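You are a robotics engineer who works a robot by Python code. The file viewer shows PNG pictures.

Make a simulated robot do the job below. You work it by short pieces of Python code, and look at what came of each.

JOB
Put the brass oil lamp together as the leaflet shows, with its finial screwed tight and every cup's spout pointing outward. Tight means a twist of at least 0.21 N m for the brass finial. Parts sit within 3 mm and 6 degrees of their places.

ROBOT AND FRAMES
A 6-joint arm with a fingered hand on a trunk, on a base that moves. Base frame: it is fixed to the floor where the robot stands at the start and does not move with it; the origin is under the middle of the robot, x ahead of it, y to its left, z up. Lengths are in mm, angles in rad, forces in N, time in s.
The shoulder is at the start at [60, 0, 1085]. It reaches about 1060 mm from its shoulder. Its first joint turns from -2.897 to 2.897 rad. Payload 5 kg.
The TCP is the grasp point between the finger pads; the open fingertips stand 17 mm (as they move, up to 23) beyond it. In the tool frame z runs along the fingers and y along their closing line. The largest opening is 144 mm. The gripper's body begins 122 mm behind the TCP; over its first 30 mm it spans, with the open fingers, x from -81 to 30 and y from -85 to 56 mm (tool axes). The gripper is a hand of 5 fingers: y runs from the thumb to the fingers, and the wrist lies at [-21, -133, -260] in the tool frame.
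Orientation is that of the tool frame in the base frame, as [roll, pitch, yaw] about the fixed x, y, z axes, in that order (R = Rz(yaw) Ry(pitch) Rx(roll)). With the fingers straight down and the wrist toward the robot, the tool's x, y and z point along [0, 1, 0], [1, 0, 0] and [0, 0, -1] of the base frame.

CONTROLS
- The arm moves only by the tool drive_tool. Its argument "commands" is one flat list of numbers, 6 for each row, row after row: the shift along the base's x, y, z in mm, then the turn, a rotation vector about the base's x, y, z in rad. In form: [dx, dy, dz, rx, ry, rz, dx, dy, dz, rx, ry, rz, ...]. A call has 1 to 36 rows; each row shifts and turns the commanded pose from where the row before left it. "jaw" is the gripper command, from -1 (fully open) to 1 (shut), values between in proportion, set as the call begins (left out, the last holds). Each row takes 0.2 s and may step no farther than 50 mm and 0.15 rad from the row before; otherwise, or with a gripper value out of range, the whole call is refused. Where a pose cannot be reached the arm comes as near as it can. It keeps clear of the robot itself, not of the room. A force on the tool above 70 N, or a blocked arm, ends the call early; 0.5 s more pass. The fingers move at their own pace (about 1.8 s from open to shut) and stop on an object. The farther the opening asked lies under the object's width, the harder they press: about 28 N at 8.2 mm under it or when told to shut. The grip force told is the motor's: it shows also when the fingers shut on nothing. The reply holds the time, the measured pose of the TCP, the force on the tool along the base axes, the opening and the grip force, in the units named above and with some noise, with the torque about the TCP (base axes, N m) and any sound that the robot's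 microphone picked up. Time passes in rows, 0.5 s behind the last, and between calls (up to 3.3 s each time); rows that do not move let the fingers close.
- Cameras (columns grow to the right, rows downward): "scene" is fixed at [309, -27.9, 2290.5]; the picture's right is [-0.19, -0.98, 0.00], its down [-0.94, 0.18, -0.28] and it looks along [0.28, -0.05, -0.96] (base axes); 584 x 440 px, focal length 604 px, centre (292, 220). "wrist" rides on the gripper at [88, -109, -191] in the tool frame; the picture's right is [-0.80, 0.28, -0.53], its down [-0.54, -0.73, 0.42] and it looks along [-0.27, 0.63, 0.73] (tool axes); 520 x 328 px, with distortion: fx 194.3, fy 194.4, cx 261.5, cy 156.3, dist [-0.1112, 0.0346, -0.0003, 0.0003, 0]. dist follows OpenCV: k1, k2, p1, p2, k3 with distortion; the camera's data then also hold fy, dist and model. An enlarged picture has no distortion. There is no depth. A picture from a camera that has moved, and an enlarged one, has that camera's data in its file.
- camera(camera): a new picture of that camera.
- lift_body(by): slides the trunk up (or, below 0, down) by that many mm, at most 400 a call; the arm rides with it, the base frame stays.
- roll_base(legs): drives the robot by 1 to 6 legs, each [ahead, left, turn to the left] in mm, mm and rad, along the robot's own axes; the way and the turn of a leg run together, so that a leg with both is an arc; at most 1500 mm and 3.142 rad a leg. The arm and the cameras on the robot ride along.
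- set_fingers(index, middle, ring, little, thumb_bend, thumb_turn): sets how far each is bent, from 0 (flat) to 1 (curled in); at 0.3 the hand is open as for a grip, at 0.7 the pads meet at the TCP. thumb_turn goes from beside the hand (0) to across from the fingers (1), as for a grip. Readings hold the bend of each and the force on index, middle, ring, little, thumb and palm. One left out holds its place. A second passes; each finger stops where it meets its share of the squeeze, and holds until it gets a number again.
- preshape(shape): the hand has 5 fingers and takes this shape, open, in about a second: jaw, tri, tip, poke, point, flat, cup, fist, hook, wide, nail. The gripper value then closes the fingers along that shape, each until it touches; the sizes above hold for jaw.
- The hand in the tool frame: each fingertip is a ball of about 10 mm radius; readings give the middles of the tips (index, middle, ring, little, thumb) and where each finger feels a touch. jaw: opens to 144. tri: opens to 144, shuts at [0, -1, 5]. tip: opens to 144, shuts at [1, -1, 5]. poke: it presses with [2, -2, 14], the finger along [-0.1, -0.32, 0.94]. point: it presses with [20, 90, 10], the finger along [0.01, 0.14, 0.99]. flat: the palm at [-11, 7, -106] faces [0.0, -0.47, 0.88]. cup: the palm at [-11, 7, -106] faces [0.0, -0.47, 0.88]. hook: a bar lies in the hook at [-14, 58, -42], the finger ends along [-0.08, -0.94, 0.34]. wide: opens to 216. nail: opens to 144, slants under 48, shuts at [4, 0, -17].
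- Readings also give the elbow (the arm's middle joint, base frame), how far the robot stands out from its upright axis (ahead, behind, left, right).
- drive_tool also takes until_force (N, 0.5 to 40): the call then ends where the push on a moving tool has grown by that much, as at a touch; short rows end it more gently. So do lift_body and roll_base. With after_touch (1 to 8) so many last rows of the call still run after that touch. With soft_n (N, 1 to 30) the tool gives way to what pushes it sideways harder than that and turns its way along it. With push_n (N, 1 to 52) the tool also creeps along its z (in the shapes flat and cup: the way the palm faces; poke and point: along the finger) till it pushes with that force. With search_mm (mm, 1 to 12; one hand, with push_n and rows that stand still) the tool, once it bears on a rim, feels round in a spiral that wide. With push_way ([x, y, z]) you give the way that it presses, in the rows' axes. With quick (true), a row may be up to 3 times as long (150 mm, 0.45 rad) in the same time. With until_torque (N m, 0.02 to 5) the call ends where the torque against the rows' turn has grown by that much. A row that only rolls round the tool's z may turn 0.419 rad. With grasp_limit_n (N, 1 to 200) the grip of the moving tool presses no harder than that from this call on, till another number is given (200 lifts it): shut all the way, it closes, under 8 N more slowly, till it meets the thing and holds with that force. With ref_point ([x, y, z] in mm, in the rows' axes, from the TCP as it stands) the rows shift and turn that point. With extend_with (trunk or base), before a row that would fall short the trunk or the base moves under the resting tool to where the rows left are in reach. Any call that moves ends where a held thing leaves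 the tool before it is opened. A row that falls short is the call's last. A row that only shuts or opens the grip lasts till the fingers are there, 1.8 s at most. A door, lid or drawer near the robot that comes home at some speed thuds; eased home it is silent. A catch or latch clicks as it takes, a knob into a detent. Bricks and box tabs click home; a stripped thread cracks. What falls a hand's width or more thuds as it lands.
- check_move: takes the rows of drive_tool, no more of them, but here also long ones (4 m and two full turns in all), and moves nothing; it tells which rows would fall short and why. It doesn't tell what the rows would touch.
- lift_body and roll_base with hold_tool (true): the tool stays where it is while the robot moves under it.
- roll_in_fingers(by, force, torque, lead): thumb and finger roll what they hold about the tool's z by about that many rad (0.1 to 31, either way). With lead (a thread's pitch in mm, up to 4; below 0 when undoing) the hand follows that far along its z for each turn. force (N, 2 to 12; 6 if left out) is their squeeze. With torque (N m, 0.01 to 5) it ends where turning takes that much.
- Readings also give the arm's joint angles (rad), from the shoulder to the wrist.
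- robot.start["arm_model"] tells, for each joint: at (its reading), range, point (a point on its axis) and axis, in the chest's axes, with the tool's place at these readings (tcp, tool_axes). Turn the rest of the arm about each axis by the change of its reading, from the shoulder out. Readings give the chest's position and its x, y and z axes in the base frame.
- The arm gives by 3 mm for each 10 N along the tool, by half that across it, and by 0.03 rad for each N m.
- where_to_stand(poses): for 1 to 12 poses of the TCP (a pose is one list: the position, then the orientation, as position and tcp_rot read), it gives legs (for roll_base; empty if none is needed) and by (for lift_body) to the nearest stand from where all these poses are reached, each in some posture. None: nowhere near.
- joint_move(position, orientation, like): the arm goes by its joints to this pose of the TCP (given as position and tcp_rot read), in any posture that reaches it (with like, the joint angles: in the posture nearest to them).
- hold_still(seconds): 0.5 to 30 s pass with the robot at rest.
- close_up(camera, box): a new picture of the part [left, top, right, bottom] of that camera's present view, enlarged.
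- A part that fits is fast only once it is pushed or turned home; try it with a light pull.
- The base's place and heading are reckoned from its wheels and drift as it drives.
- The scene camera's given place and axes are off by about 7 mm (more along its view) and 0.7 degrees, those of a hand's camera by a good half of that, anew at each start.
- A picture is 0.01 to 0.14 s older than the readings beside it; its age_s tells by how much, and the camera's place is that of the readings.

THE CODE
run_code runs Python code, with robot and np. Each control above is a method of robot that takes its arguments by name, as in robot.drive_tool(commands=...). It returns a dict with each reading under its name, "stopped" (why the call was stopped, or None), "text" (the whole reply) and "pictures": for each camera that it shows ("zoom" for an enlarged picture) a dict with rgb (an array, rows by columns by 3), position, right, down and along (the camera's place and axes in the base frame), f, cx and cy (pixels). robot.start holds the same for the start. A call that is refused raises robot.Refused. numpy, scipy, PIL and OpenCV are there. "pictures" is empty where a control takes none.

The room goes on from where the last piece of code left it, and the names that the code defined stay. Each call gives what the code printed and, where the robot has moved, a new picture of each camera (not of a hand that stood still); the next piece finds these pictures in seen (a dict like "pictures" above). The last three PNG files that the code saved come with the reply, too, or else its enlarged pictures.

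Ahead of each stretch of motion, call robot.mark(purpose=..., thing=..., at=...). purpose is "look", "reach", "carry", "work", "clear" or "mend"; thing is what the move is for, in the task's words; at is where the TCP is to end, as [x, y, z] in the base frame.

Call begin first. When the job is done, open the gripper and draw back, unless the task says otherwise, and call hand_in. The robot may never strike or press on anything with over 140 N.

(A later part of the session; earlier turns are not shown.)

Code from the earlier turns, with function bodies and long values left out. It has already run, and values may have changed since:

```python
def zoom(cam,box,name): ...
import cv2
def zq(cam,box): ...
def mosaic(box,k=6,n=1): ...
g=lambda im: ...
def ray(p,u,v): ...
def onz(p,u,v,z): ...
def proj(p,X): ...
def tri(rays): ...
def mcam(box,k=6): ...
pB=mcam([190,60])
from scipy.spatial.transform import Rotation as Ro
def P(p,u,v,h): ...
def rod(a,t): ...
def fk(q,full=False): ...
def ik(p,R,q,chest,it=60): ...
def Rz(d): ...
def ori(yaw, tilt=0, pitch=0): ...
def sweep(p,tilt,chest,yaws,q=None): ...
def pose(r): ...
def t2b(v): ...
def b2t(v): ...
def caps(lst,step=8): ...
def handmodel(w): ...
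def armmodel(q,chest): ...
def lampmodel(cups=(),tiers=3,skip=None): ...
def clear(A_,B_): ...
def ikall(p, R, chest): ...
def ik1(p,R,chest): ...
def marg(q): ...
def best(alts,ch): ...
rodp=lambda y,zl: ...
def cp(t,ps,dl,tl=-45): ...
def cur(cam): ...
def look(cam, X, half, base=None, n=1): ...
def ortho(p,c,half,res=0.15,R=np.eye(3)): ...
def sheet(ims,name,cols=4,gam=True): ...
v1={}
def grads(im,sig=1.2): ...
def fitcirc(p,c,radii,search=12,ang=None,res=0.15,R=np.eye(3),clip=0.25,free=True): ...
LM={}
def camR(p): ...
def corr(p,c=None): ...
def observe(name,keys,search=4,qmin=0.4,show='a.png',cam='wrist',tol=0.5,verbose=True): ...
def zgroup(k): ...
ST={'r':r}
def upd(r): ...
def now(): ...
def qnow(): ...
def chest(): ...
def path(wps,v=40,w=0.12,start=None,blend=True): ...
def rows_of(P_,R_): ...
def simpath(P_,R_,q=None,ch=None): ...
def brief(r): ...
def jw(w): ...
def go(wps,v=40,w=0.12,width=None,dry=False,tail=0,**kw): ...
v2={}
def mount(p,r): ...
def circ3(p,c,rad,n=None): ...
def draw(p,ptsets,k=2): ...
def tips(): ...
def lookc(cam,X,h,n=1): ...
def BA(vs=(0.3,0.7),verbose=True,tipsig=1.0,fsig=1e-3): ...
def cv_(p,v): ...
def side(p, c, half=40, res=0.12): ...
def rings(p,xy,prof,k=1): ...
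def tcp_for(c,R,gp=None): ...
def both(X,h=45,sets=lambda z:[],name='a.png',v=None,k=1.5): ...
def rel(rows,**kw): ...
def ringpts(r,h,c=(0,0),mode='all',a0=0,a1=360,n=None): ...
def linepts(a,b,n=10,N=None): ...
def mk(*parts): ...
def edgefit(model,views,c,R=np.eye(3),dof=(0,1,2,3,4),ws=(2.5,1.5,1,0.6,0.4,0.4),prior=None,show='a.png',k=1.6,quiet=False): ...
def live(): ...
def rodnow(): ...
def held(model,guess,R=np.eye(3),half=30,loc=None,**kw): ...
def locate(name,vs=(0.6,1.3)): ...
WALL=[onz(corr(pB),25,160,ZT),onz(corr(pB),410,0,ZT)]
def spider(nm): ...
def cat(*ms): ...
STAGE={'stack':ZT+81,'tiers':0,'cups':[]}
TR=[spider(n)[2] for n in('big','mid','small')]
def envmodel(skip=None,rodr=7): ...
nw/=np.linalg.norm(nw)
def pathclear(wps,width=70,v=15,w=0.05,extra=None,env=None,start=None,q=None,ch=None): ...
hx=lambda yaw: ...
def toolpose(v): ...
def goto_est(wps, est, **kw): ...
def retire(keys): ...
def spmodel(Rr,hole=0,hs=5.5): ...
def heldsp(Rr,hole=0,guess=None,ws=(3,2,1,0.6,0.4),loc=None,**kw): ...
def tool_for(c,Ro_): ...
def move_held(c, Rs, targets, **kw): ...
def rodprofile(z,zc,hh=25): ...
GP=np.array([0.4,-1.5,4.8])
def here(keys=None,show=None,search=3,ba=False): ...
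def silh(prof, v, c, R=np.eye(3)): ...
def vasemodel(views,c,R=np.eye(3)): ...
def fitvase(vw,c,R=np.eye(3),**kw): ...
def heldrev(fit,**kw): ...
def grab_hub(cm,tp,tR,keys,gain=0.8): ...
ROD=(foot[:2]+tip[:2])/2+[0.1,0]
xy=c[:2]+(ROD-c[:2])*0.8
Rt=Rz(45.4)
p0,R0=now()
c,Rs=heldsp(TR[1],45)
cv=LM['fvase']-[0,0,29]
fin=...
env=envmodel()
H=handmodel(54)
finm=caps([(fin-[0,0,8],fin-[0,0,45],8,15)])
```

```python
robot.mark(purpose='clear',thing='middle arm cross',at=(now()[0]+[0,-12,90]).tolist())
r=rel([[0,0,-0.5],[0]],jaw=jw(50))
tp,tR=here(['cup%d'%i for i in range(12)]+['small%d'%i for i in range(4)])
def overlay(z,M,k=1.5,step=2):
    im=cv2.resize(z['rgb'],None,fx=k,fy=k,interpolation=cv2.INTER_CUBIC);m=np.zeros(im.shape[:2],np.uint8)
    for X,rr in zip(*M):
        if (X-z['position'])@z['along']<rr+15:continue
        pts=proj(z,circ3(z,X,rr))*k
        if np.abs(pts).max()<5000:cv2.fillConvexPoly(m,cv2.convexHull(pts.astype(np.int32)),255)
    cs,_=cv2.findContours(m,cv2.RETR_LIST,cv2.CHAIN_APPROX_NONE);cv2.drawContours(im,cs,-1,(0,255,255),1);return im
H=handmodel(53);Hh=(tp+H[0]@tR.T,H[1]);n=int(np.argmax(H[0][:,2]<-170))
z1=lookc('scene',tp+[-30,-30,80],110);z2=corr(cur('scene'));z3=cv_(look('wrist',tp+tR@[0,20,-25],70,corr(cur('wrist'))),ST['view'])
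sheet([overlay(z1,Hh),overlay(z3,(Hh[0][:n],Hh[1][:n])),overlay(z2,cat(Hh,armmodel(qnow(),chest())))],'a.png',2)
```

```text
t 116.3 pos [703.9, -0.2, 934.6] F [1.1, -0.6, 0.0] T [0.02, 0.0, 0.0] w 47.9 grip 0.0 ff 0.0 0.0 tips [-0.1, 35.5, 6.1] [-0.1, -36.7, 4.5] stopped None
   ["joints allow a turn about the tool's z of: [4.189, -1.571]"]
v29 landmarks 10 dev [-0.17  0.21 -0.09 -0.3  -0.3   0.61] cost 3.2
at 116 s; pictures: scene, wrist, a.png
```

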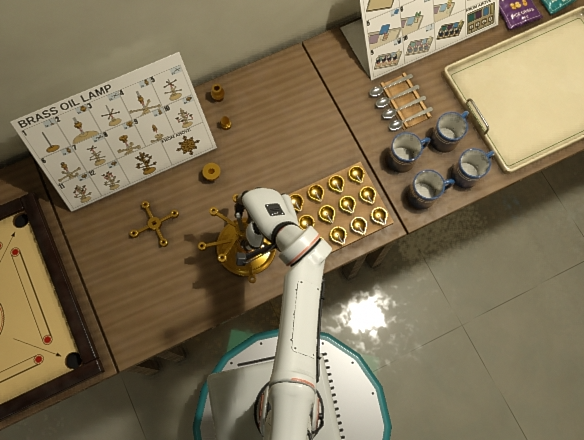

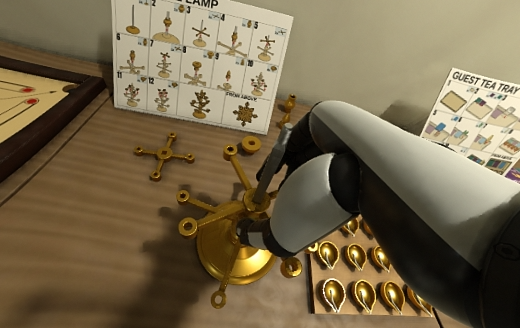

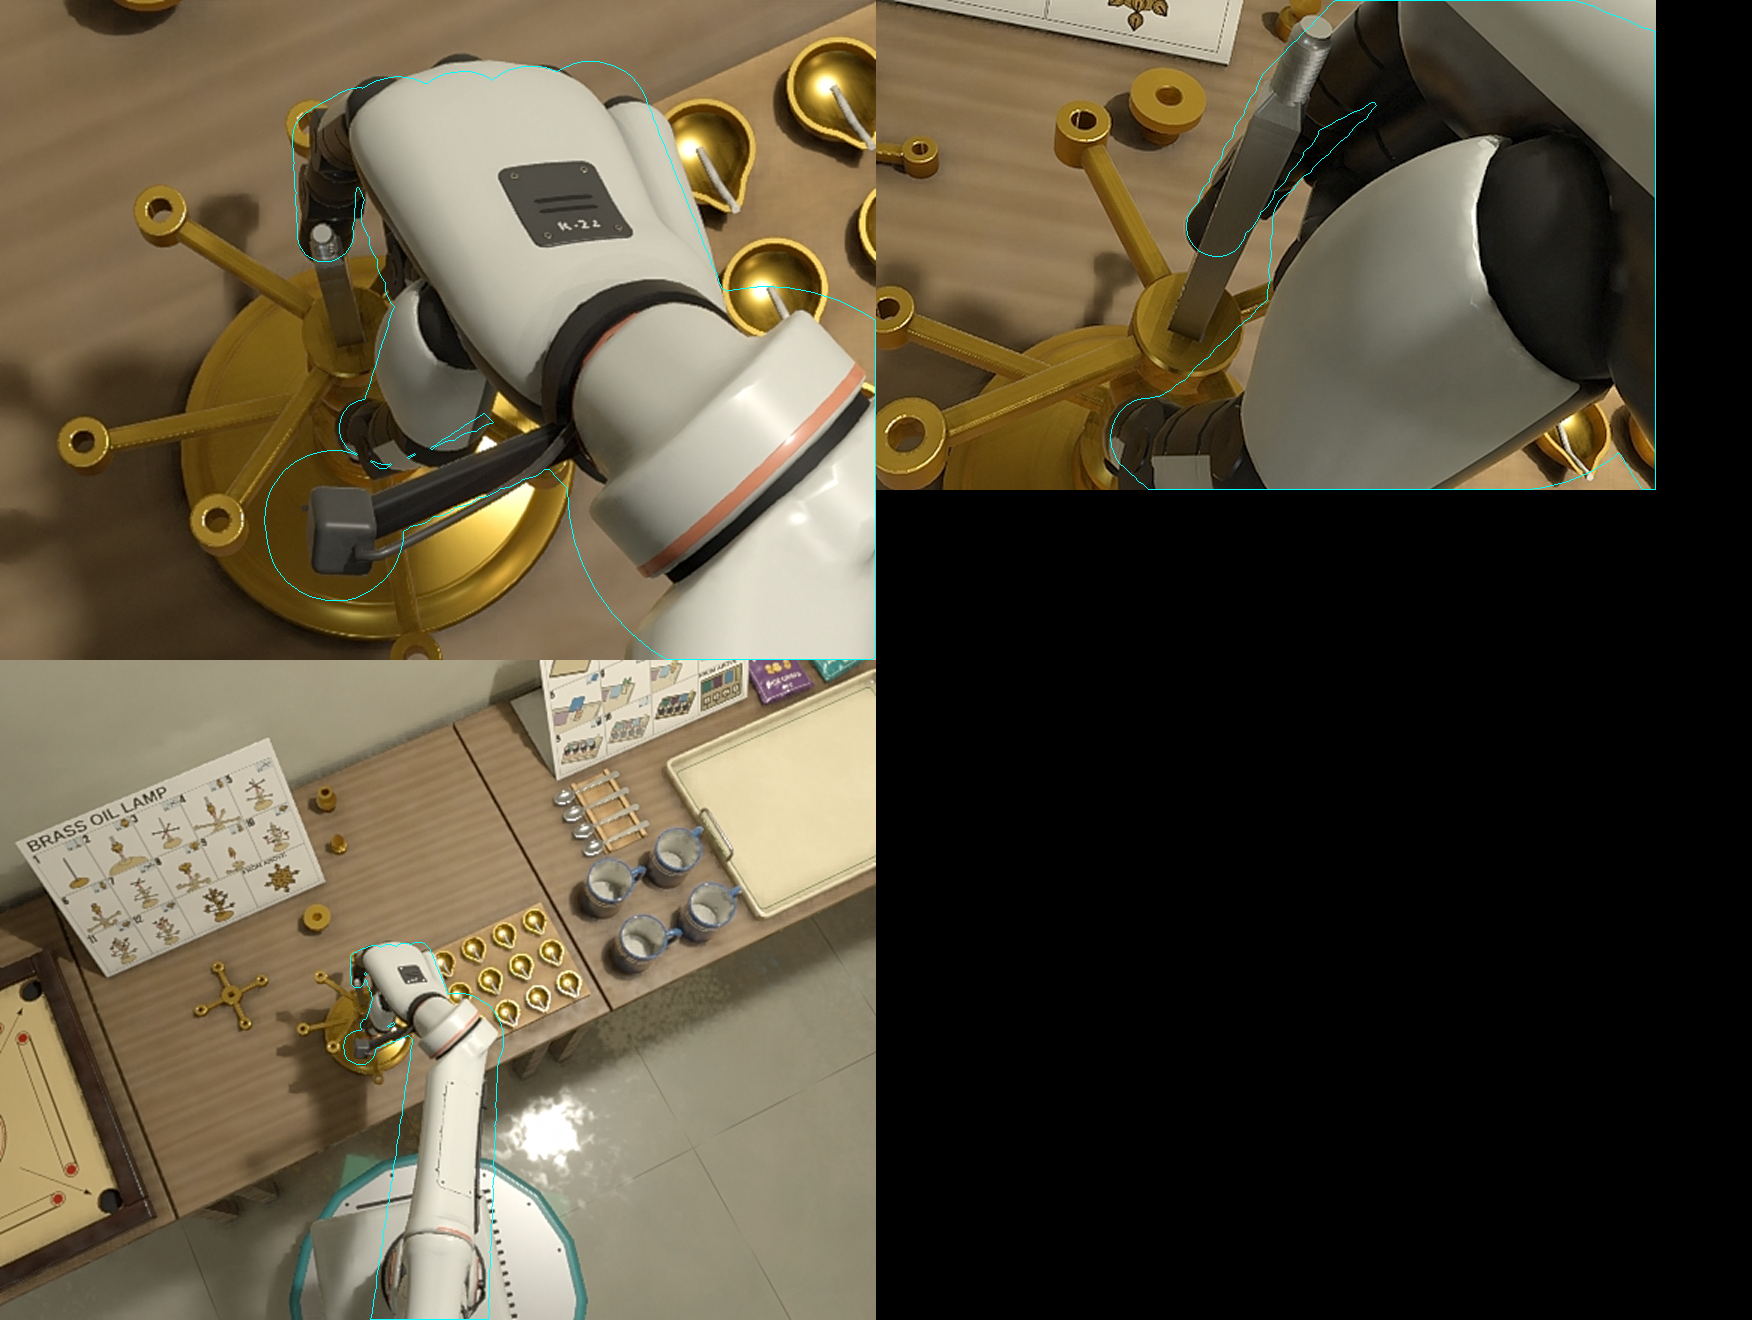

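```python
r=upd(robot.lift_body(by=80));brief(r)
p0,R0=now();Rv=ori(-28,22,1.2)
wp=[(p0+[0,-50,15],R0),([850,-90,1010],ori(-10,22,1)),([1080,-35,930],Rv),(tcp_for(cv+[-6,-3,85],Rv),Rv),(tcp_for(cv+[0,0,45],Rv),Rv),(tcp_for(cv-[0,0,1],Rv),Rv)]
pathclear(wp,56,env=cat(envmodel(),finm))
```

```text
t 117.8 pos [702.4, -1.5, 1013.7] F [-0.4, -1.4, 0.0] T [0.0, -0.01, 0.01] w 47.9 grip 0.2 ff 0.0 0.0 tips [-0.1, 35.5, 6.1] [-0.1, -36.7, 4.5] stopped None
hand [8, 15, 24, 33, 43, 39, 38, 41, 47, 55, 64, 64, 65, 68, 74, 79, 84, 91, 99, 109, 119, 130, 140, 133, 124, 115, 108, 101, 92, 80, 68, 58, 49, 41, 36, 32, 29, 29, 28, 29, 31, 33, 30, 27]
min arm 24 table 16 wall 15 ik 0.0 dq 0.08 qmin [ 0.02 -0.38  1.14 -0.14  0.34 -1.02] qmax [0.45 0.94 2.33 0.55 1.   0.53]
at 118 s; pictures: scene, wrist
```

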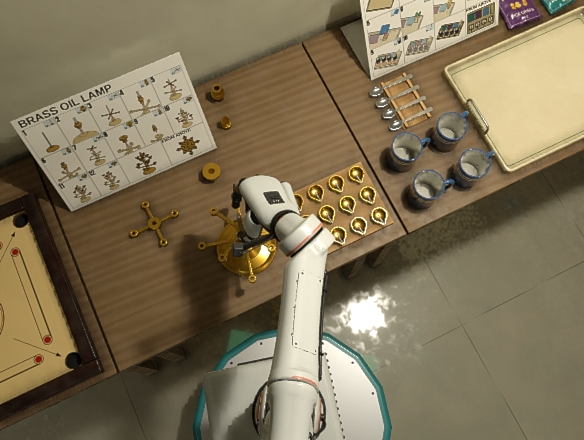

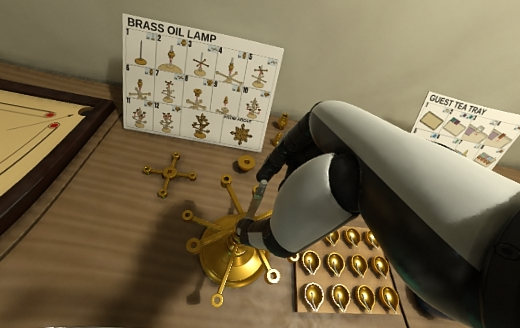

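```python
robot.mark(purpose='reach',thing='second vase spacer',at=tcp_for(cv,Rv).tolist())
wp=[(p0+[0,-55,15],R0),([850,-100,1010],ori(-10,22,1)),([1080,-35,930],Rv),(tcp_for(cv+[-6,-3,85],Rv),Rv),(tcp_for(cv+[0,0,42],Rv),Rv)]
r=go(wp,v=[25,45,45,30,12],width=52,tail=1)
tp,tR=here(['fvase'],show='b.png',search=5);print(tp+tR@GP,cv,now()[0]-tp)
both(cv+[0,0,25],60,lambda z:[circ3(z,tp+tR@np.array(t),9) for t in np.array(r['fingertips'])[[0,4]]],v=ST['view'])
```

```text
t 122.1 pos [1137.8, -5.7, 836.4] F [-0.2, 0.0, 0.3] T [0.0, -0.01, -0.02] w 49.2 grip 0.0 ff 0.0 0.0 tips [-0.2, 36.0, 6.5] [-0.5, -37.4, 5.2] stopped None
   ["joints allow a turn about the tool's z of: [0.873, 0.0]"]
   err [-0.66 -1.28 -0.15] [ 2.76 -1.44  0.43] q [ 0.02  0.87  1.15 -0.13  0.42  0.5 ]
fvase [ 0.6 -0.5] q0.86
v30 landmarks 1 dev [-0.3   0.42 -0.12 -0.51 -0.35  0.06] cost 1.1
[1137.32   -4.11  831.83] [1138.24   -1.84  790.22] [0.26 0.99 0.24]
at 122 s; pictures: scene, wrist, b.png, a.png
```

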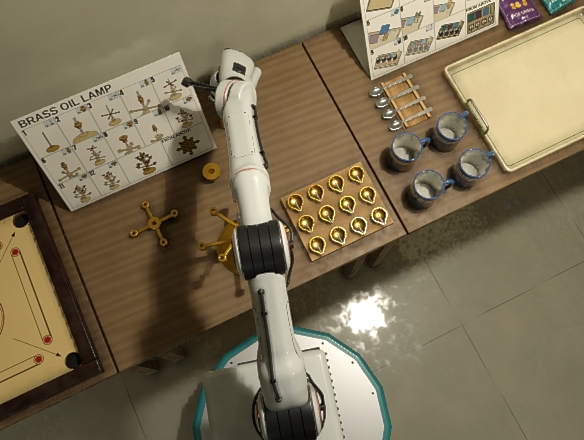

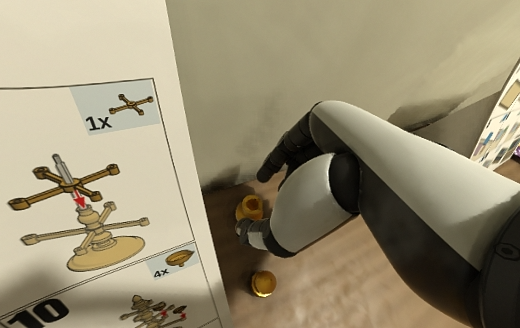

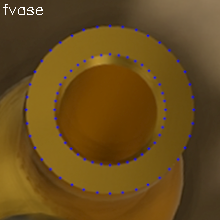

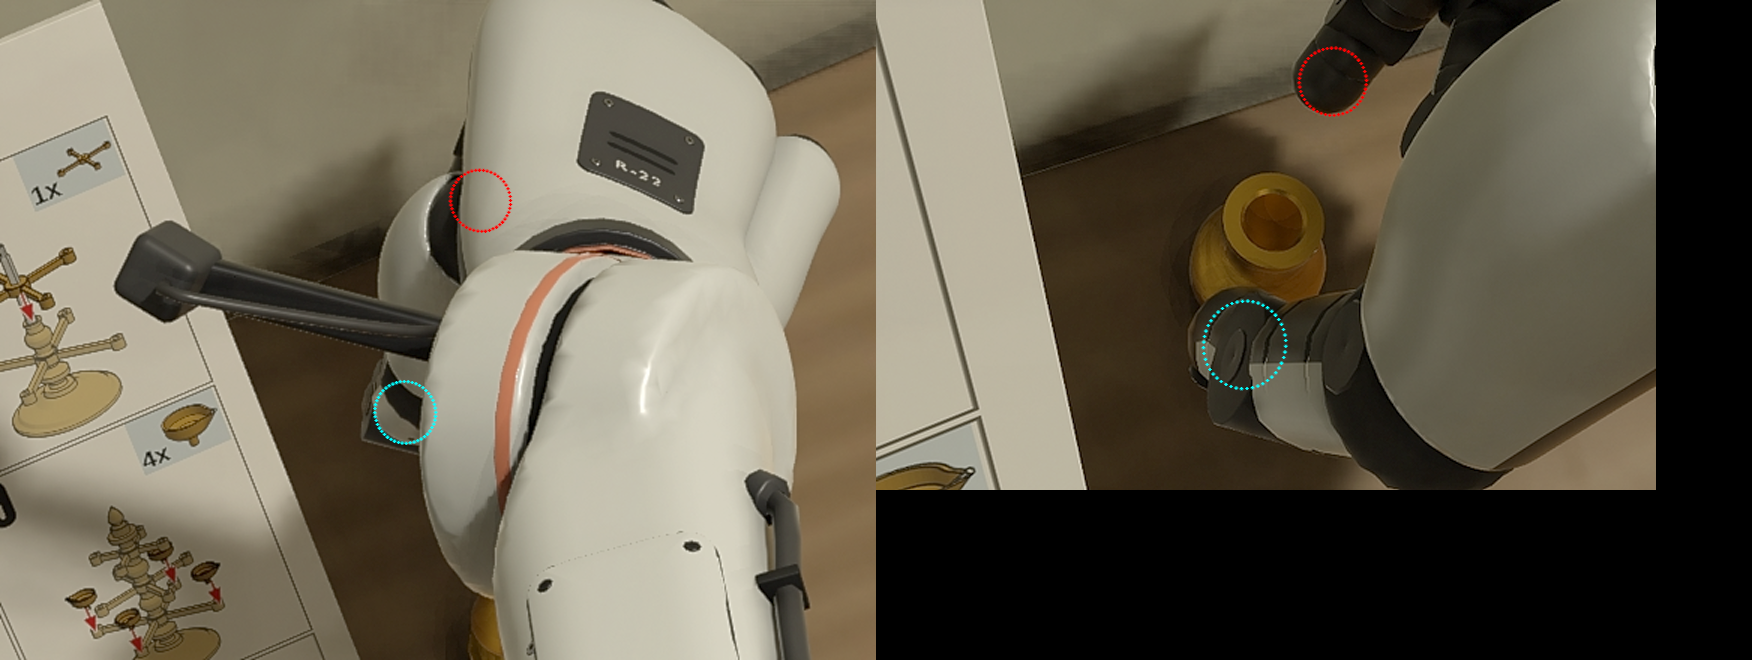

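```python
p0,R0=now();d=cv-[0,0,0.8]-(tp+tR@GP)
r=go([(p0+[d[0]*.8,d[1]*.8,-10],R0),(p0+[d[0]*.8,d[1]*.8,d[2]],R0)],v=[8,10],tail=1)
tp,tR=here(['fvase']);d=cv-(tp+tR@GP);print(d)
both(cv,45,lambda z:[circ3(z,tp+tR@np.array(t),9) for t in np.array(r['fingertips'])[[0,4]]],v=ST['view'])
```

```text
t 123.7 pos [1140.2, -1.8, 794.2] F [-0.3, 1.1, 0.2] T [-0.02, -0.02, -0.03] w 49.2 grip 0.0 ff 0.0 0.1 tips [-0.2, 36.0, 6.5] [-0.5, -37.4, 5.2] stopped None
   ["joints allow a turn about the tool's z of: [0.873, 0.0]"]
   err [1.66 2.09 0.2 ] [-2.59 -2.83  0.49] q [ 0.02  0.93  1.16 -0.12  0.34  0.54]
v31 landmarks 1 dev [ 0.21  0.27 -0.04 -0.27  0.21 -0.04] cost 0.4
[ 0.82 -0.93  0.09]
at 124 s; pictures: scene, wrist, a.png
```

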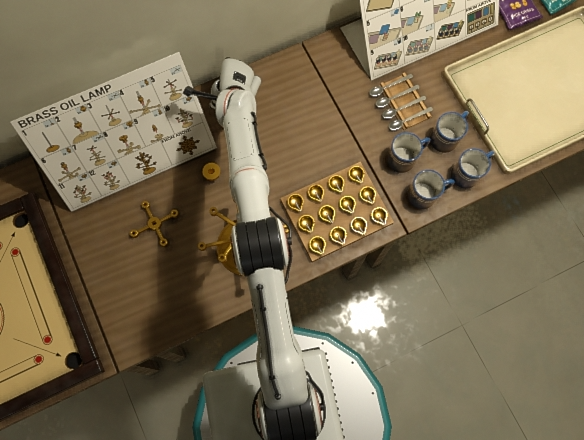

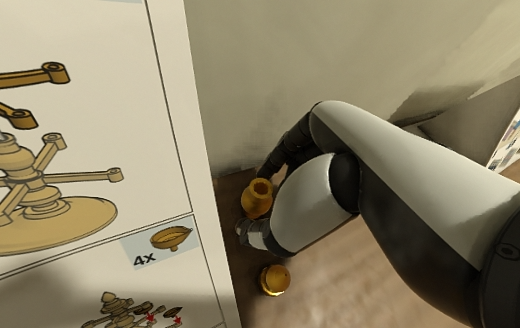

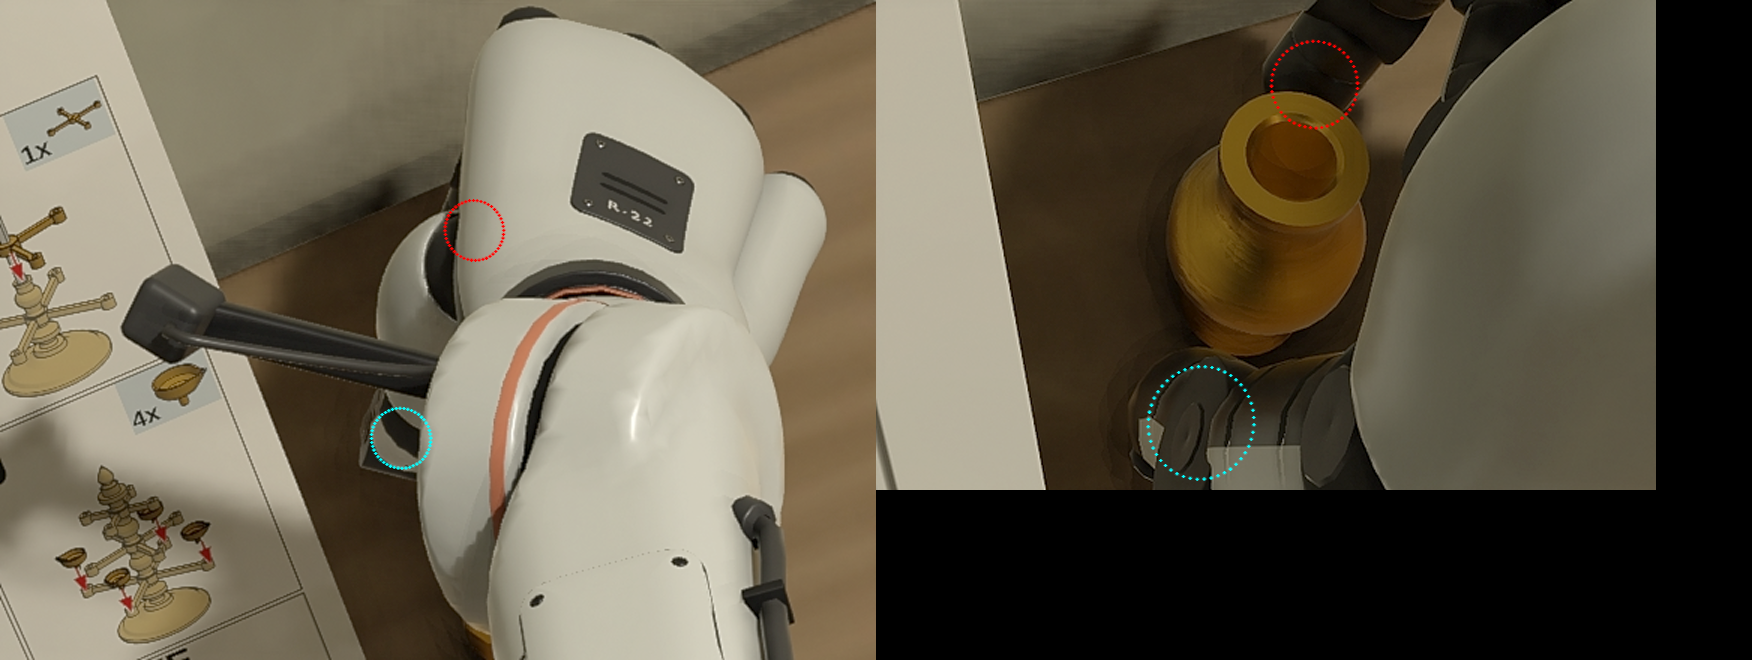

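```python
r=rel([[0.3,-0.4,0]]+[[0]]*7,jaw=1,grasp_limit_n=15);print(r['touch'])
tp,tR=toolpose(ST['view']);retire(['fvase'])
tp,tR=here(['collar'])
z=cv_(look('wrist',cv+[0,0,14],32,corr(cur('wrist')),2),ST['view'])
c,Rk=fitvase([z],LM['fvase'],dof=(0,1),ws=(2,1,0.5),show='b.png')
REL={'p':(c-tp)@tR,'R':tR.T};print(REL['p'],r['finger forces'])
assert r['finger forces'][0]>8
robot.mark(purpose='carry',thing='second vase spacer onto the rod',at=[703,-2,966])
wp=[tool_for(c+[-2,-6,75],np.eye(3)),tool_for([1020,-50,1010],Rz(10)),tool_for([790,-25,1155],Rz(38)),tool_for([*ROD,1150],Rz(45)),tool_for([*ROD,1124],Rz(45))]
vs_=caps([(REL['p']+REL['R']@[0,0,-10],REL['p']+REL['R']@[0,0,-44],14,14)])
pathclear(wp,36,extra=vs_,env=cat(envmodel(),finm))
r=goto_est(wp,(tp,tR),v=[25,45,45,22,6],tail=2)
c,Rk=heldrev(fitvase)
```

```text
t 126.9 pos [1138.4, -4.0, 795.0] F [-0.3, -0.3, 0.2] T [-0.02, -0.02, 0.01] w 28.9 grip 15.0 ff 13.3 13.3 tips [-0.2, 23.1, 5.8] [0.3, -26.1, 3.1] stopped None
   ['mean force: [-0.09, 0.18, 0.04]', 'touch: [[-0.4, 15.3, 5.2], -, -, -, [0.7, -18.1, 4.4]]', "joints allow a turn about the tool's z of: [0.873, 0.0]"]
[[-0.4, 15.3, 5.2], None, None, None, [0.7, -18.1, 4.4]]
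v32 landmarks 0 dev [0. 0. 0. 0. 0. 0.] cost 0.0
fit c [1138.06   -3.26  819.22] tilt(deg) axis xy [0. 0.] yaw 0.00 inl [0.61]
[ 10.56   0.04 -22.2 ] [13.3, 0.1, 0.0, 0.1, 13.3, 0.1]
hand [32, 34, 36, 35, 35, 35, 37, 38, 40, 44, 47, 54, 62, 68, 75, 84, 93, 104, 112, 120, 128, 137, 146, 157, 163, 158, 155, 146, 137, 128, 120, 111, 103, 96, 91, 87, 80, 72, 61, 51, 43, 38, 32, 18, 10]
min arm 25 table -0 wall 17 ik 0.0 dq 0.06 qmin [ 0.03 -0.29  1.15 -0.12  0.34 -1.17] qmax [0.38 0.93 2.04 0.4  1.39 0.53]
t 132.5 pos [702.1, -1.6, 1099.7] F [1.0, -0.9, -1.4] T [-0.01, -0.05, 0.0] w 27.6 grip 15.0 ff 13.4 13.3 tips [-0.2, 23.5, 4.3] [0.2, -27.2, 4.0] stopped None
   ['mean force: [-0.17, -0.13, -2.33]', 'touch: [[0.2, 15.5, 5.4], -, -, -, [-0.3, -18.5, 3.7]]', "joints allow a turn about the tool's z of: [2.618, -1.396]"]
   err [ 0.1   0.27 -0.08] [2.52 2.48 0.35] q [ 0.37 -0.28  2.03  0.38  1.33 -1.16]
v33 landmarks 13 dev [-0.38 -0.33 -0.65 -0.79  0.62  0.59] cost 6.7
predicted [ 701.94   -2.1  1124.77] [ 0.01 -0.09]
fit c [ 701.06   -2.64 1124.6 ] tilt(deg) axis xy [-0.82 -1.09] yaw 45.07 inl [0.42, 0.64]
at 133 s; pictures: scene, wrist, b.png, a.png
```

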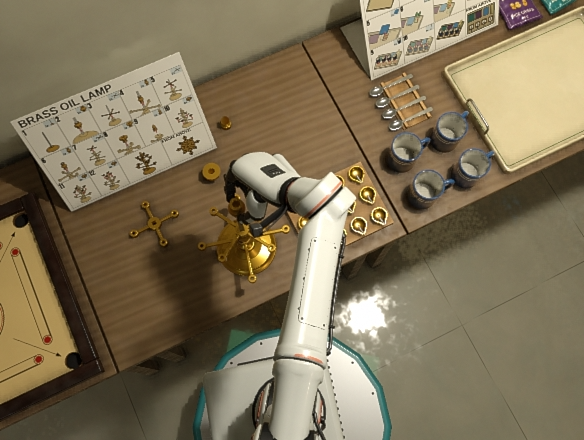

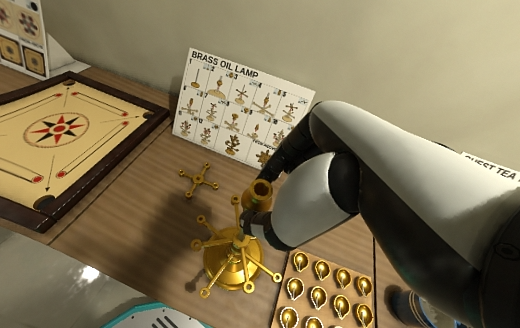

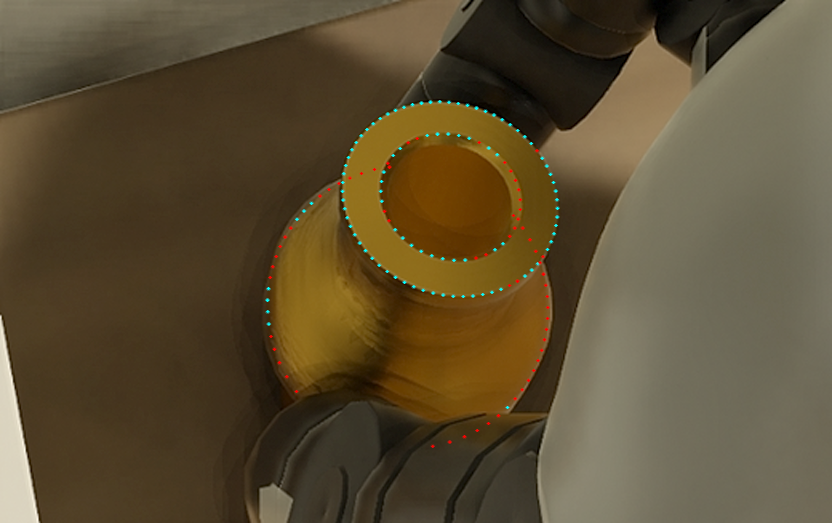

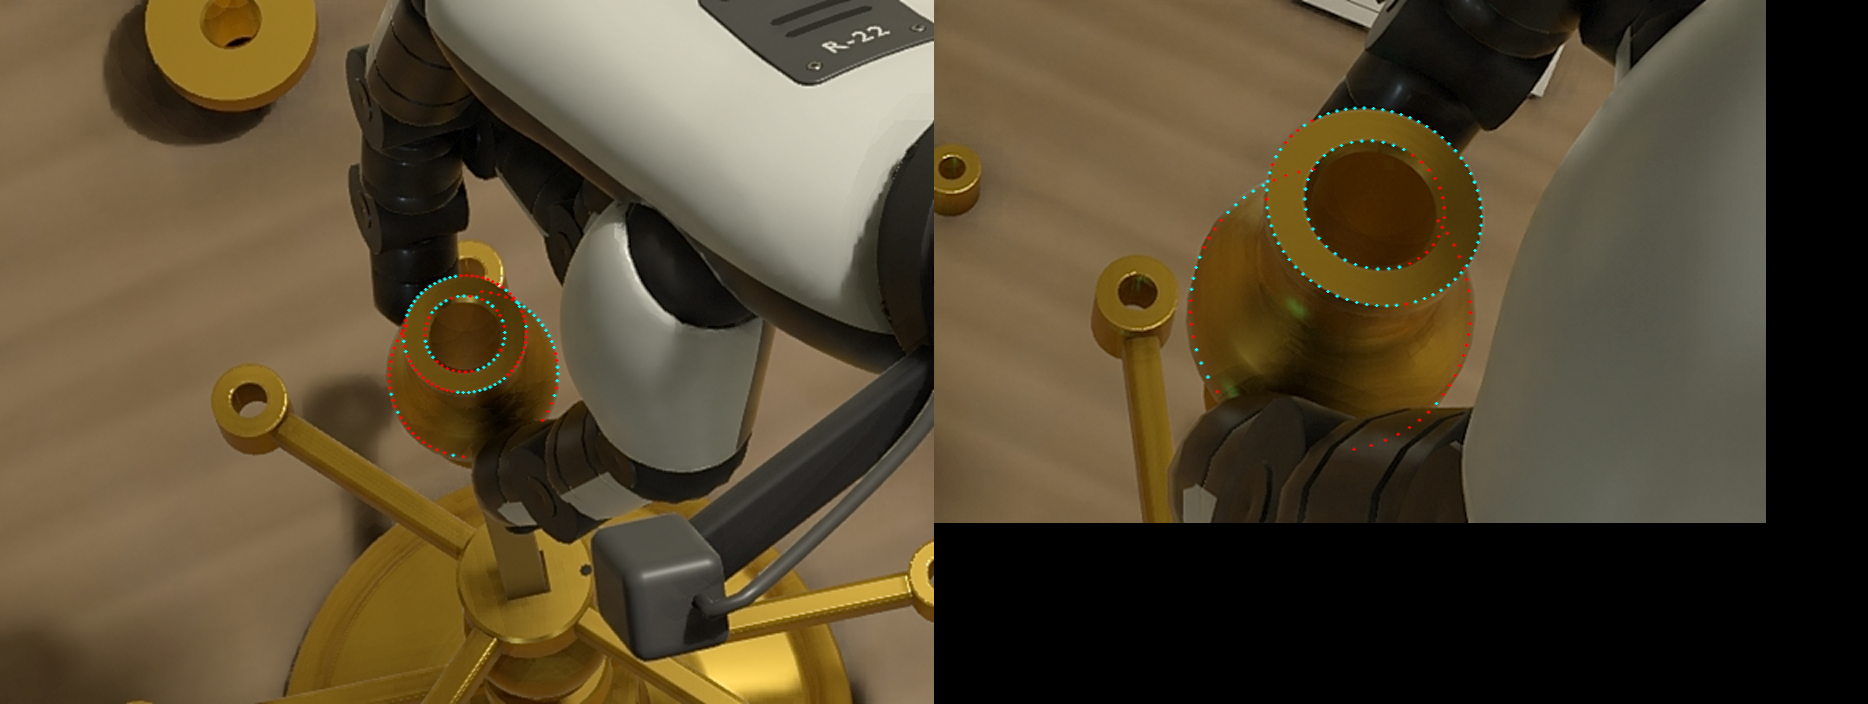

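```python
def slide(c,Rk,h,dz,gain=0.8,tg=0.7,v=6.5):
    mid=c+Rk@[0,0,-h];d=np.r_[ROD-mid[:2],0]*gain
    p0,R0=now();D=Ro.from_rotvec(np.cross(Rk[:,2],[0,0,1])*tg).as_matrix();p1=mid+d+D@(p0-mid)
    return go([(p1-[0,0,10],D@R0),(p1-[0,0,dz],D@R0)],v=[4,v],until_force=4,soft_n=2)
r=slide(c,Rk,29,139)
c,Rk=heldrev(fitvase)
```

```text
t 138.8 pos [702.6, -1.1, 966.1] F [0.2, 0.1, -1.2] T [0.0, -0.03, -0.03] w 28.1 grip 15.3 ff 14.4 14.2 tips [-0.2, 23.5, 4.3] [0.2, -27.2, 4.0] stopped stopped in row 24: the force on the tool changed by as much as was asked; the commanded pose now lies on the row's line, as far along as the tool got
   ['touch: [[0.1, 16.3, 5.3], -, -, -, [0.1, -18.6, 3.4]]', "joints allow a turn about the tool's z of: [4.538, -1.396]", "stopped in row 24: the force on the tool changed by as much as was asked; the commanded pose now lies on the row's line, as far along as the tool got"]
   err [ 1.24 -0.12  5.41] [-4.35  2.93 -0.96] q [ 0.36 -0.17  2.27  0.61  1.04 -1.33]
v34 landmarks 12 dev [ 0.17 -0.9   0.26  0.37  1.01 -0.72] cost 6.3
predicted [702.23  -1.39 989.97] [0.72 0.82]
fit c [701.31  -1.59 989.46] tilt(deg) axis xy [-0.11 -0.34] yaw 45.10 inl [0.37, 0.42]
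at 139 s; pictures: scene, wrist, a.png
```

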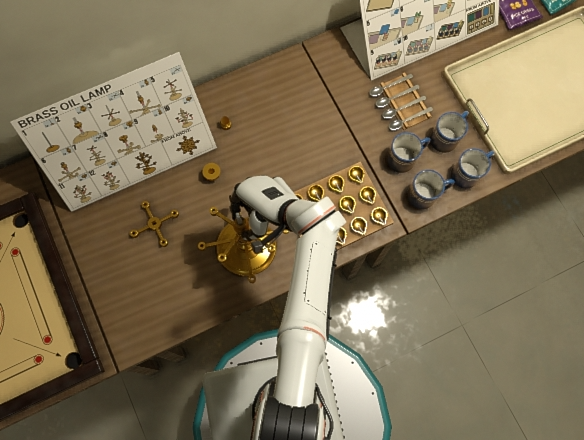

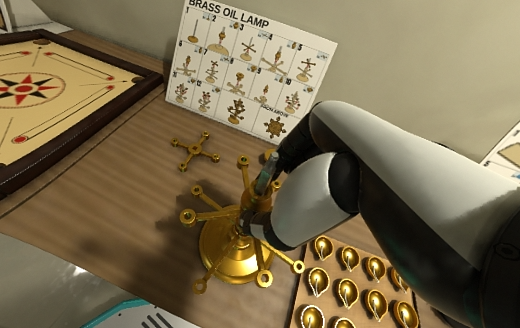

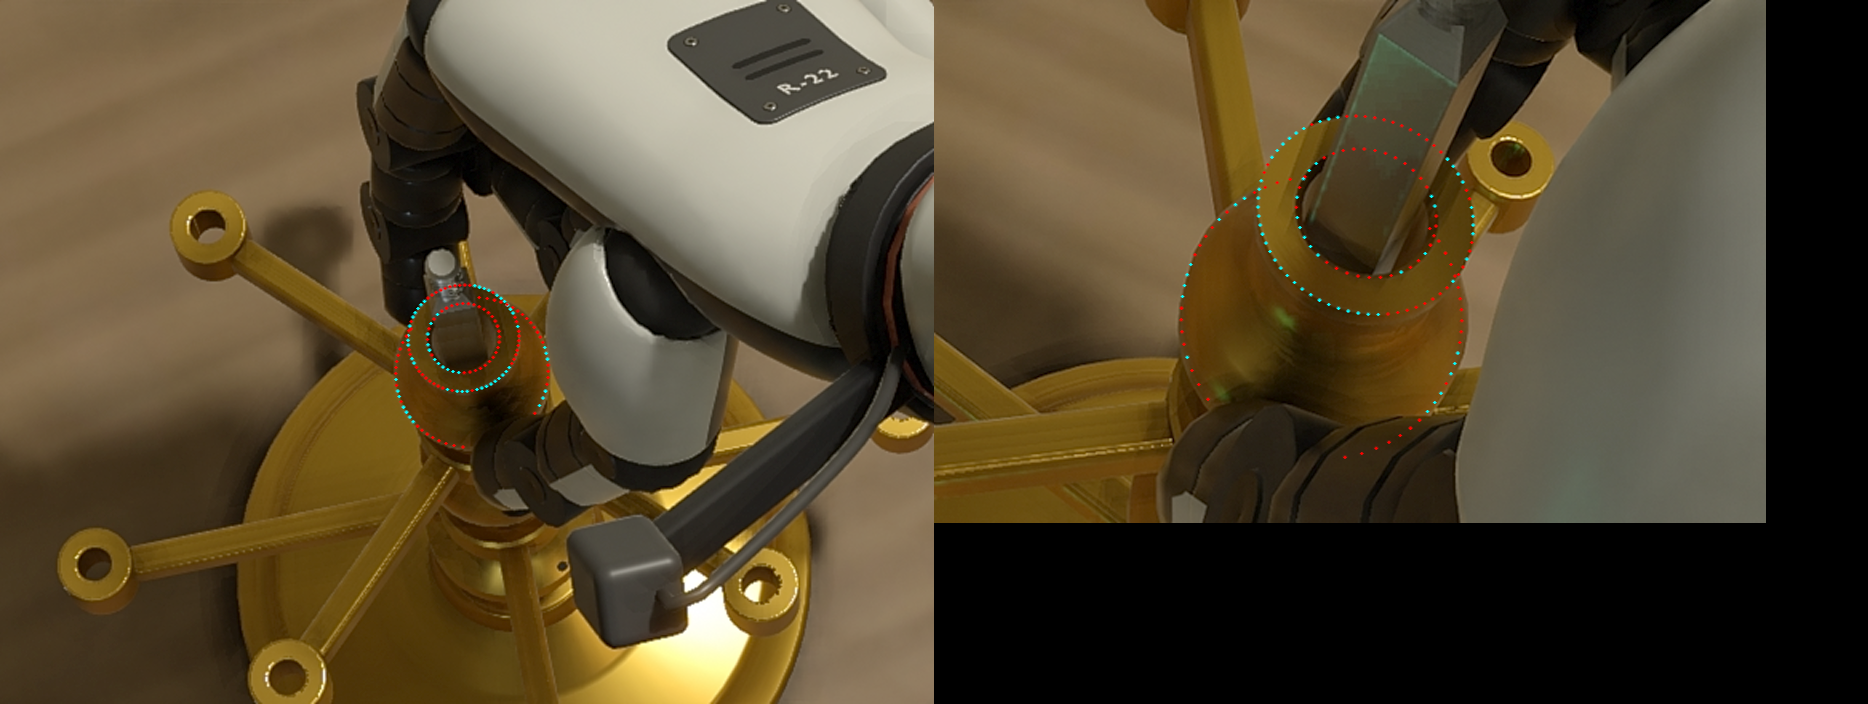

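```python
STAGE.update(stack=990)
cs,as_,_=spider('small');p0,R0=now()
for yaw,yp in[(as_+45,45.4),(as_-45,-44.6),(as_-45,45.4)]:
    Rm=ori(yaw,20,0.3);print(yaw,yp)
    wp=[(p0+hx(-73)*10+[0,0,60],R0),(p0+hx(-73)*15+[0,0,135],R0),([760,130,1090],ori((17+yaw)/2,21,1)),(tcp_for(cs+[0,0,170],Rm),Rm),(tcp_for(cs+[0,0,-3],Rm),Rm)]
    pathclear(wp,54);P_,R_=path(wp,15,0.05);Q,E=simpath(P_,R_);Rp=ori(yp,20,0.3)
    pathclear([(tcp_for(cs+[0,0,100],Rm),Rm),([770,150,1080],ori((yaw+yp)/2,20)),([701,-2,1100],Rp),([701,-2,1007],Rp)],36,start=wp[-1],q=Q[-1])
```

```text
61.50689790827677 45.4
hand [3, 6, 7, 13, 17, 19, 19, 20, 27, 36, 41, 35, 31, 32, 37, 44, 53, 64, 76, 87, 99, 103, 106, 111, 116, 111, 108, 106, 105, 107, 109, 112, 114, 110, 107, 105, 101, 98, 92, 85, 78, 71, 63, 55, 52]
min arm 9 table 1 wall 216 ik 0.0 dq 0.04 qmin [-0.14 -0.24  1.58  0.35  1.04 -1.77] qmax [ 0.39  0.66  2.26  0.69  1.36 -1.17]
hand [52, 55, 63, 71, 78, 85, 92, 98, 101, 98, 97, 96, 94, 95, 97, 99, 101, 105, 111, 118, 122, 120, 119, 106, 94, 82, 70, 58, 47, 37, 30, 27, 29, 35, 28, 17, 12, 11, 10, 8, 8]
min arm 9 table 1 wall 216 ik 0.0 dq 0.04 qmin [-0.14 -0.04  1.62  0.21  1.05 -1.77] qmax [ 0.35  0.66  1.97  0.69  1.72 -1.44]
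-28.49310209172323 -44.6
hand [3, 6, 7, 13, 17, 19, 19, 20, 26, 36, 41, 35, 33, 37, 44, 55, 67, 70, 74, 79, 87, 87, 86, 88, 92, 95, 94, 96, 92, 87, 85, 85, 84, 76, 68, 60, 53, 47, 44, 44, 45, 48, 51, 43, 39]
min arm 94 table 1 wall 281 ik 0.0 dq 0.15 qmin [-0.54 -0.33  2.   -1.78  0.45 -1.33] qmax [0.39 0.35 2.26 0.6  1.34 2.58]
hand [39, 43, 51, 48, 45, 44, 44, 47, 50, 52, 54, 58, 61, 65, 71, 79, 80, 79, 79, 81, 84, 86, 88, 77, 67, 58, 52, 49, 48, 47, 47, 40, 36, 37, 27, 17, 11, 10, 9, 7, 7]
min arm 94 table 1 wall 283 ik 0.0 dq 0.10 qmin [-0.54 -0.57  2.03 -1.78  0.45  0.97] qmax [-0.16  0.35  2.43 -0.71  1.02  2.58]
-28.49310209172323 45.4
hand [3, 6, 7, 13, 17, 19, 19, 20, 26, 36, 41, 35, 33, 37, 44, 55, 67, 70, 74, 79, 87, 87, 86, 88, 92, 95, 94, 96, 92, 87, 85, 85, 84, 76, 68, 60, 53, 47, 44, 44, 45, 48, 51, 43, 39]
min arm 94 table 1 wall 281 ik 0.0 dq 0.15 qmin [-0.54 -0.33  2.   -1.78  0.45 -1.33] qmax [0.39 0.35 2.26 0.6  1.34 2.58]
hand [39, 43, 51, 48, 45, 44, 44, 47, 50, 54, 57, 60, 62, 66, 72, 80, 89, 95, 100, 102, 103, 105, 108, 102, 96, 90, 86, 76, 64, 53, 44, 35, 30, 28, 30, 36, 27, 17, 11, 11, 10, 8, 8]
min arm 94 table 1 wall 283 ik 0.0 dq 0.21 qmin [-0.54 -0.19  1.8  -1.78  0.4  -1.74] qmax [0.35 0.35 2.2  0.36 1.71 2.58]
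at 139 s; pictures: none, as the robot has not moved
```

```python
robot.mark(purpose='clear',thing='second vase spacer',at=(p0+[3,-10,60]).tolist())
r=rel([[0]]*2,jaw=jw(52))
Rm=ori(as_-45,20,0.3);p0,R0=now()
robot.mark(purpose='reach',thing='small arm cross',at=tcp_for(cs+[0,0,-3],Rm).tolist())
wp=[(p0+hx(-73)*10+[0,0,60],R0),(p0+hx(-73)*12+[0,0,138],R0),([765,130,1090],ori(-6,21,1)),(tcp_for(cs+[5,5,170],Rm),Rm),(tcp_for(cs+[0,0,50],Rm),Rm),(tcp_for(cs+[0,0,15],Rm),Rm)]
r=go(wp,v=[28,35,32,35,35,12],w=0.1,tail=1)
tp,tR=here(show='b.png');print(tp+tR@GP,cs,now()[0]-tp)
both(cs+[0,0,10],50,lambda z:[circ3(z,tp+tR@np.array(t),9) for t in np.array(r['fingertips'])[[0,4]]],v=ST['view'])
```

```text
t 140.6 pos [702.5, -1.1, 966.3] F [-0.3, 0.3, -0.1] T [-0.04, 0.03, 0.02] w 50.8 grip 0.1 ff 0.0 0.0 tips [-0.3, 36.4, 6.6] [0.2, -37.7, 5.1] stopped None
   ['mean force: [0.13, -0.05, -0.11]', "joints allow a turn about the tool's z of: [4.538, -1.396]"]
t 146.0 pos [807.5, 220.3, 793.4] F [-0.1, -0.1, 0.7] T [-0.01, 0.04, 0.02] w 50.1 grip 0.0 ff 0.0 0.1 tips [-0.3, 36.4, 6.6] [0.5, -36.8, 5.2] stopped None
   ["joints allow a turn about the tool's z of: [3.142, -0.175]"]
   err [ 0.68 -1.26 -2.91] [-2.24  4.39  1.61] q [-0.54  0.31  2.2  -1.68  0.45  2.47]
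small0 [0.5 0. ] q0.90; small1 [-0.6  2.8] q0.07 X; small2 [-0.3 -0. ] q0.18 X; small3 [0.3 0.2] q0.94; cup0 [-2.3  1. ] q0.02 X; cup1 [-0.8 -3.1] q0.02 X; cup2 [ 3.  -1.5] q0.02 X; cup3 [0.3 3. ] q0.09 X; cup4 [1.8 1.8] q0.02 X; cup5 [2.6 2.8] q0.04 X; cup6 [ 2.3 -1.4] q0.03 X; collar [ 3.  -1.4] q0.05 X
v35 landmarks 2 dev [ 0.09  0.28  0.12 -0.36  0.09 -0.09] cost 0.5
[805.52 221.6  790.  ] [806.49 224.04 776.93] [ 1.62  1.18 -0.98]
at 146 s; pictures: scene, wrist, b.png, a.png
```

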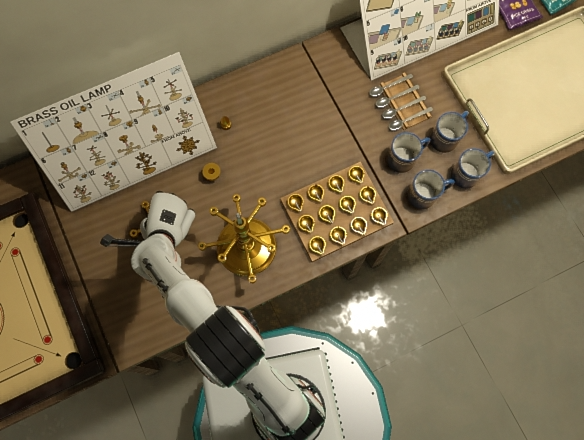

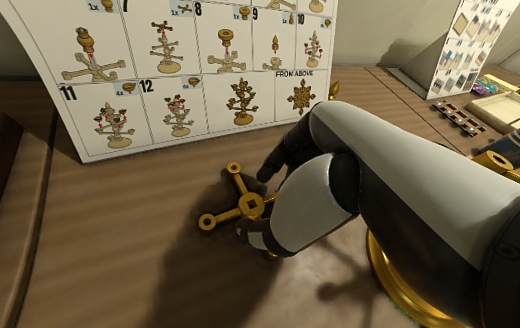

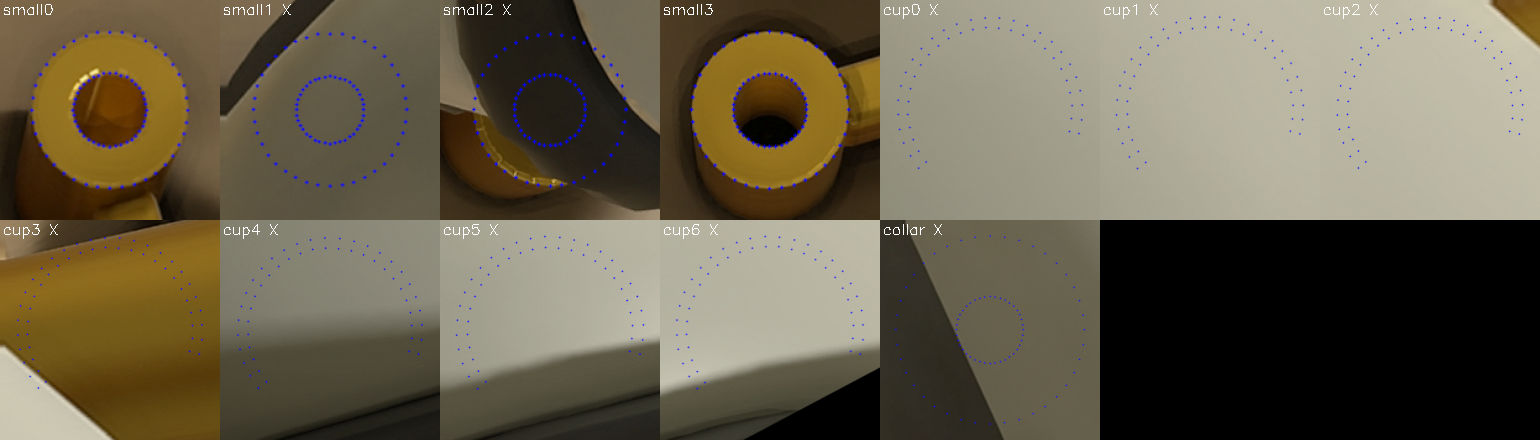

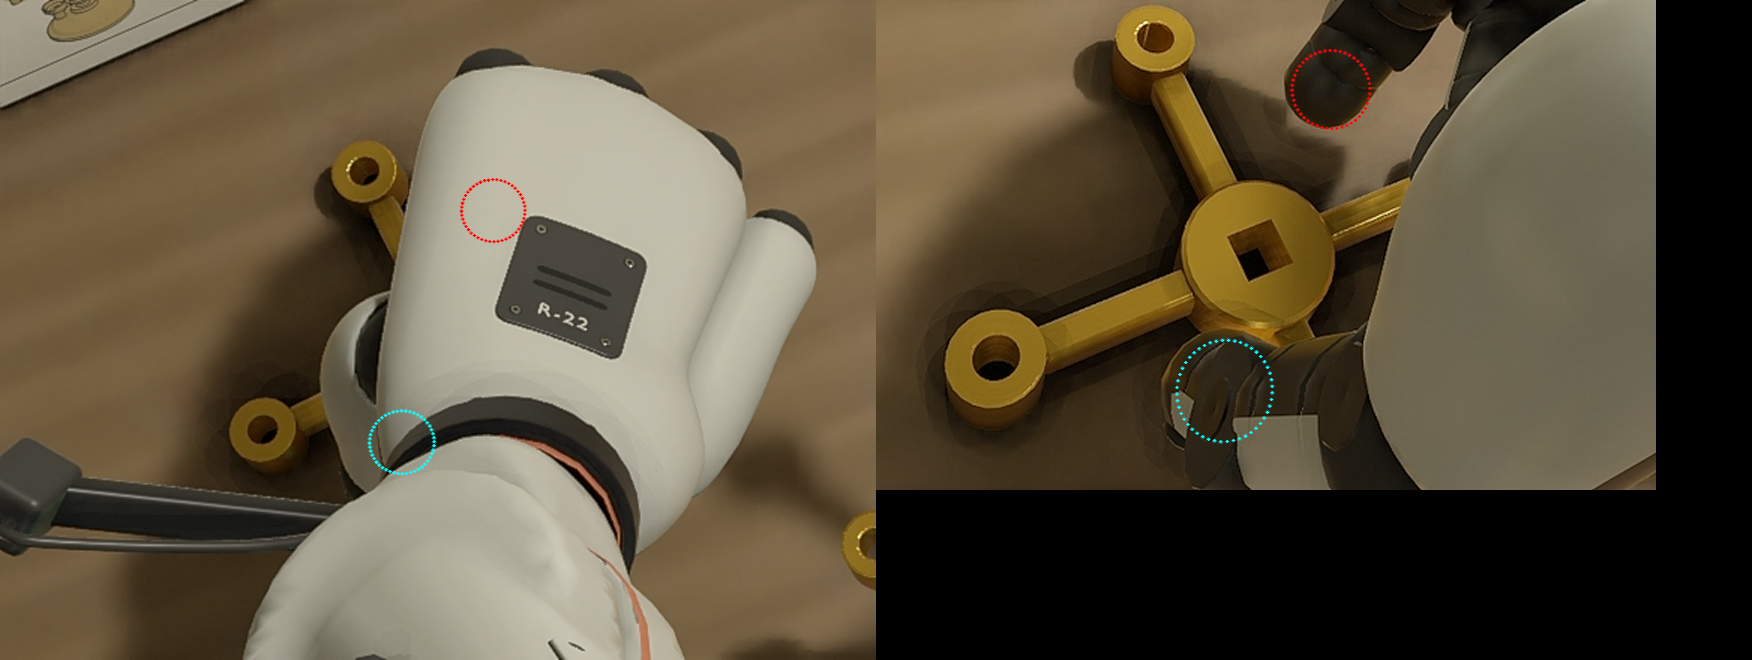

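```python
GP=np.array([1.0,-1.3,4.8])
tp,tR,d=grab_hub(cs+[0,0,1],tp,tR,['small0','small3'])
d=cs-(tp+tR@GP)
r=rel([[d[0]*0.6,d[1]*0.6,0],[0],[0,0,-0.4],[0,0,-0.4],[0],[0],[0],[0]],jaw=1,grasp_limit_n=18);print(r['touch'])
tp,tR=here(['small0','small3']);print(cs-(tp+tR@GP))
both(cs,45,lambda z:[circ3(z,tp+tR@np.array(t),9) for t in np.array(ST['r']['fingertips'])[[0,4]]],v=ST['view'])
```

```text
t 148.1 pos [809.1, 222.1, 778.8] F [-0.1, 0.1, 0.4] T [0.03, -0.01, 0.01] w 52.8 grip 0.0 ff 0.0 0.4 tips [-0.3, 36.4, 6.6] [0.9, -36.6, 3.4] stopped stopped in row 6: the force on the tool changed by as much as was asked; the commanded pose now lies on the row's line, as far along as the tool got
   ['touch: [-, -, -, -, [-8.1, -40.5, 15.7]]', "joints allow a turn about the tool's z of: [3.142, 0.0]", "stopped in row 6: the force on the tool changed by as much as was asked; the commanded pose now lies on the row's line, as far along as the tool got"]
   err [1.18 0.17 2.28] [0.89 1.66 0.68] q [-0.54  0.35  2.19 -1.76  0.45  2.56]
[None, None, None, None, [-8.1, -40.5, 15.7]]
v36 landmarks 2 dev [ 0.53 -0.66  0.51  0.7   0.63  0.04] cost 4.1
remaining [-0.86  0.66  3.05]
t 150.8 pos [808.6, 222.4, 778.8] F [-0.5, 1.8, 1.2] T [-0.03, 0.01, -0.02] w 27.9 grip 18.2 ff 16.4 17.5 tips [1.2, 22.4, 6.0] [0.5, -26.0, 4.4] stopped None
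   ['mean force: [-0.14, 0.75, -0.21]', 'touch: [[-0.4, 16.2, 4.7], -, -, -, [0.4, -17.7, 3.9]]', "joints allow a turn about the tool's z of: [3.142, 0.0]"]
[[-0.4, 16.2, 4.7], None, None, None, [0.4, -17.7, 3.9]]
v37 landmarks 2 dev [-0.2   0.21 -0.01 -0.45  0.05  0.39] cost 8.3
[-0.94 -0.3   2.12]
at 151 s; pictures: scene, wrist, a.png
```

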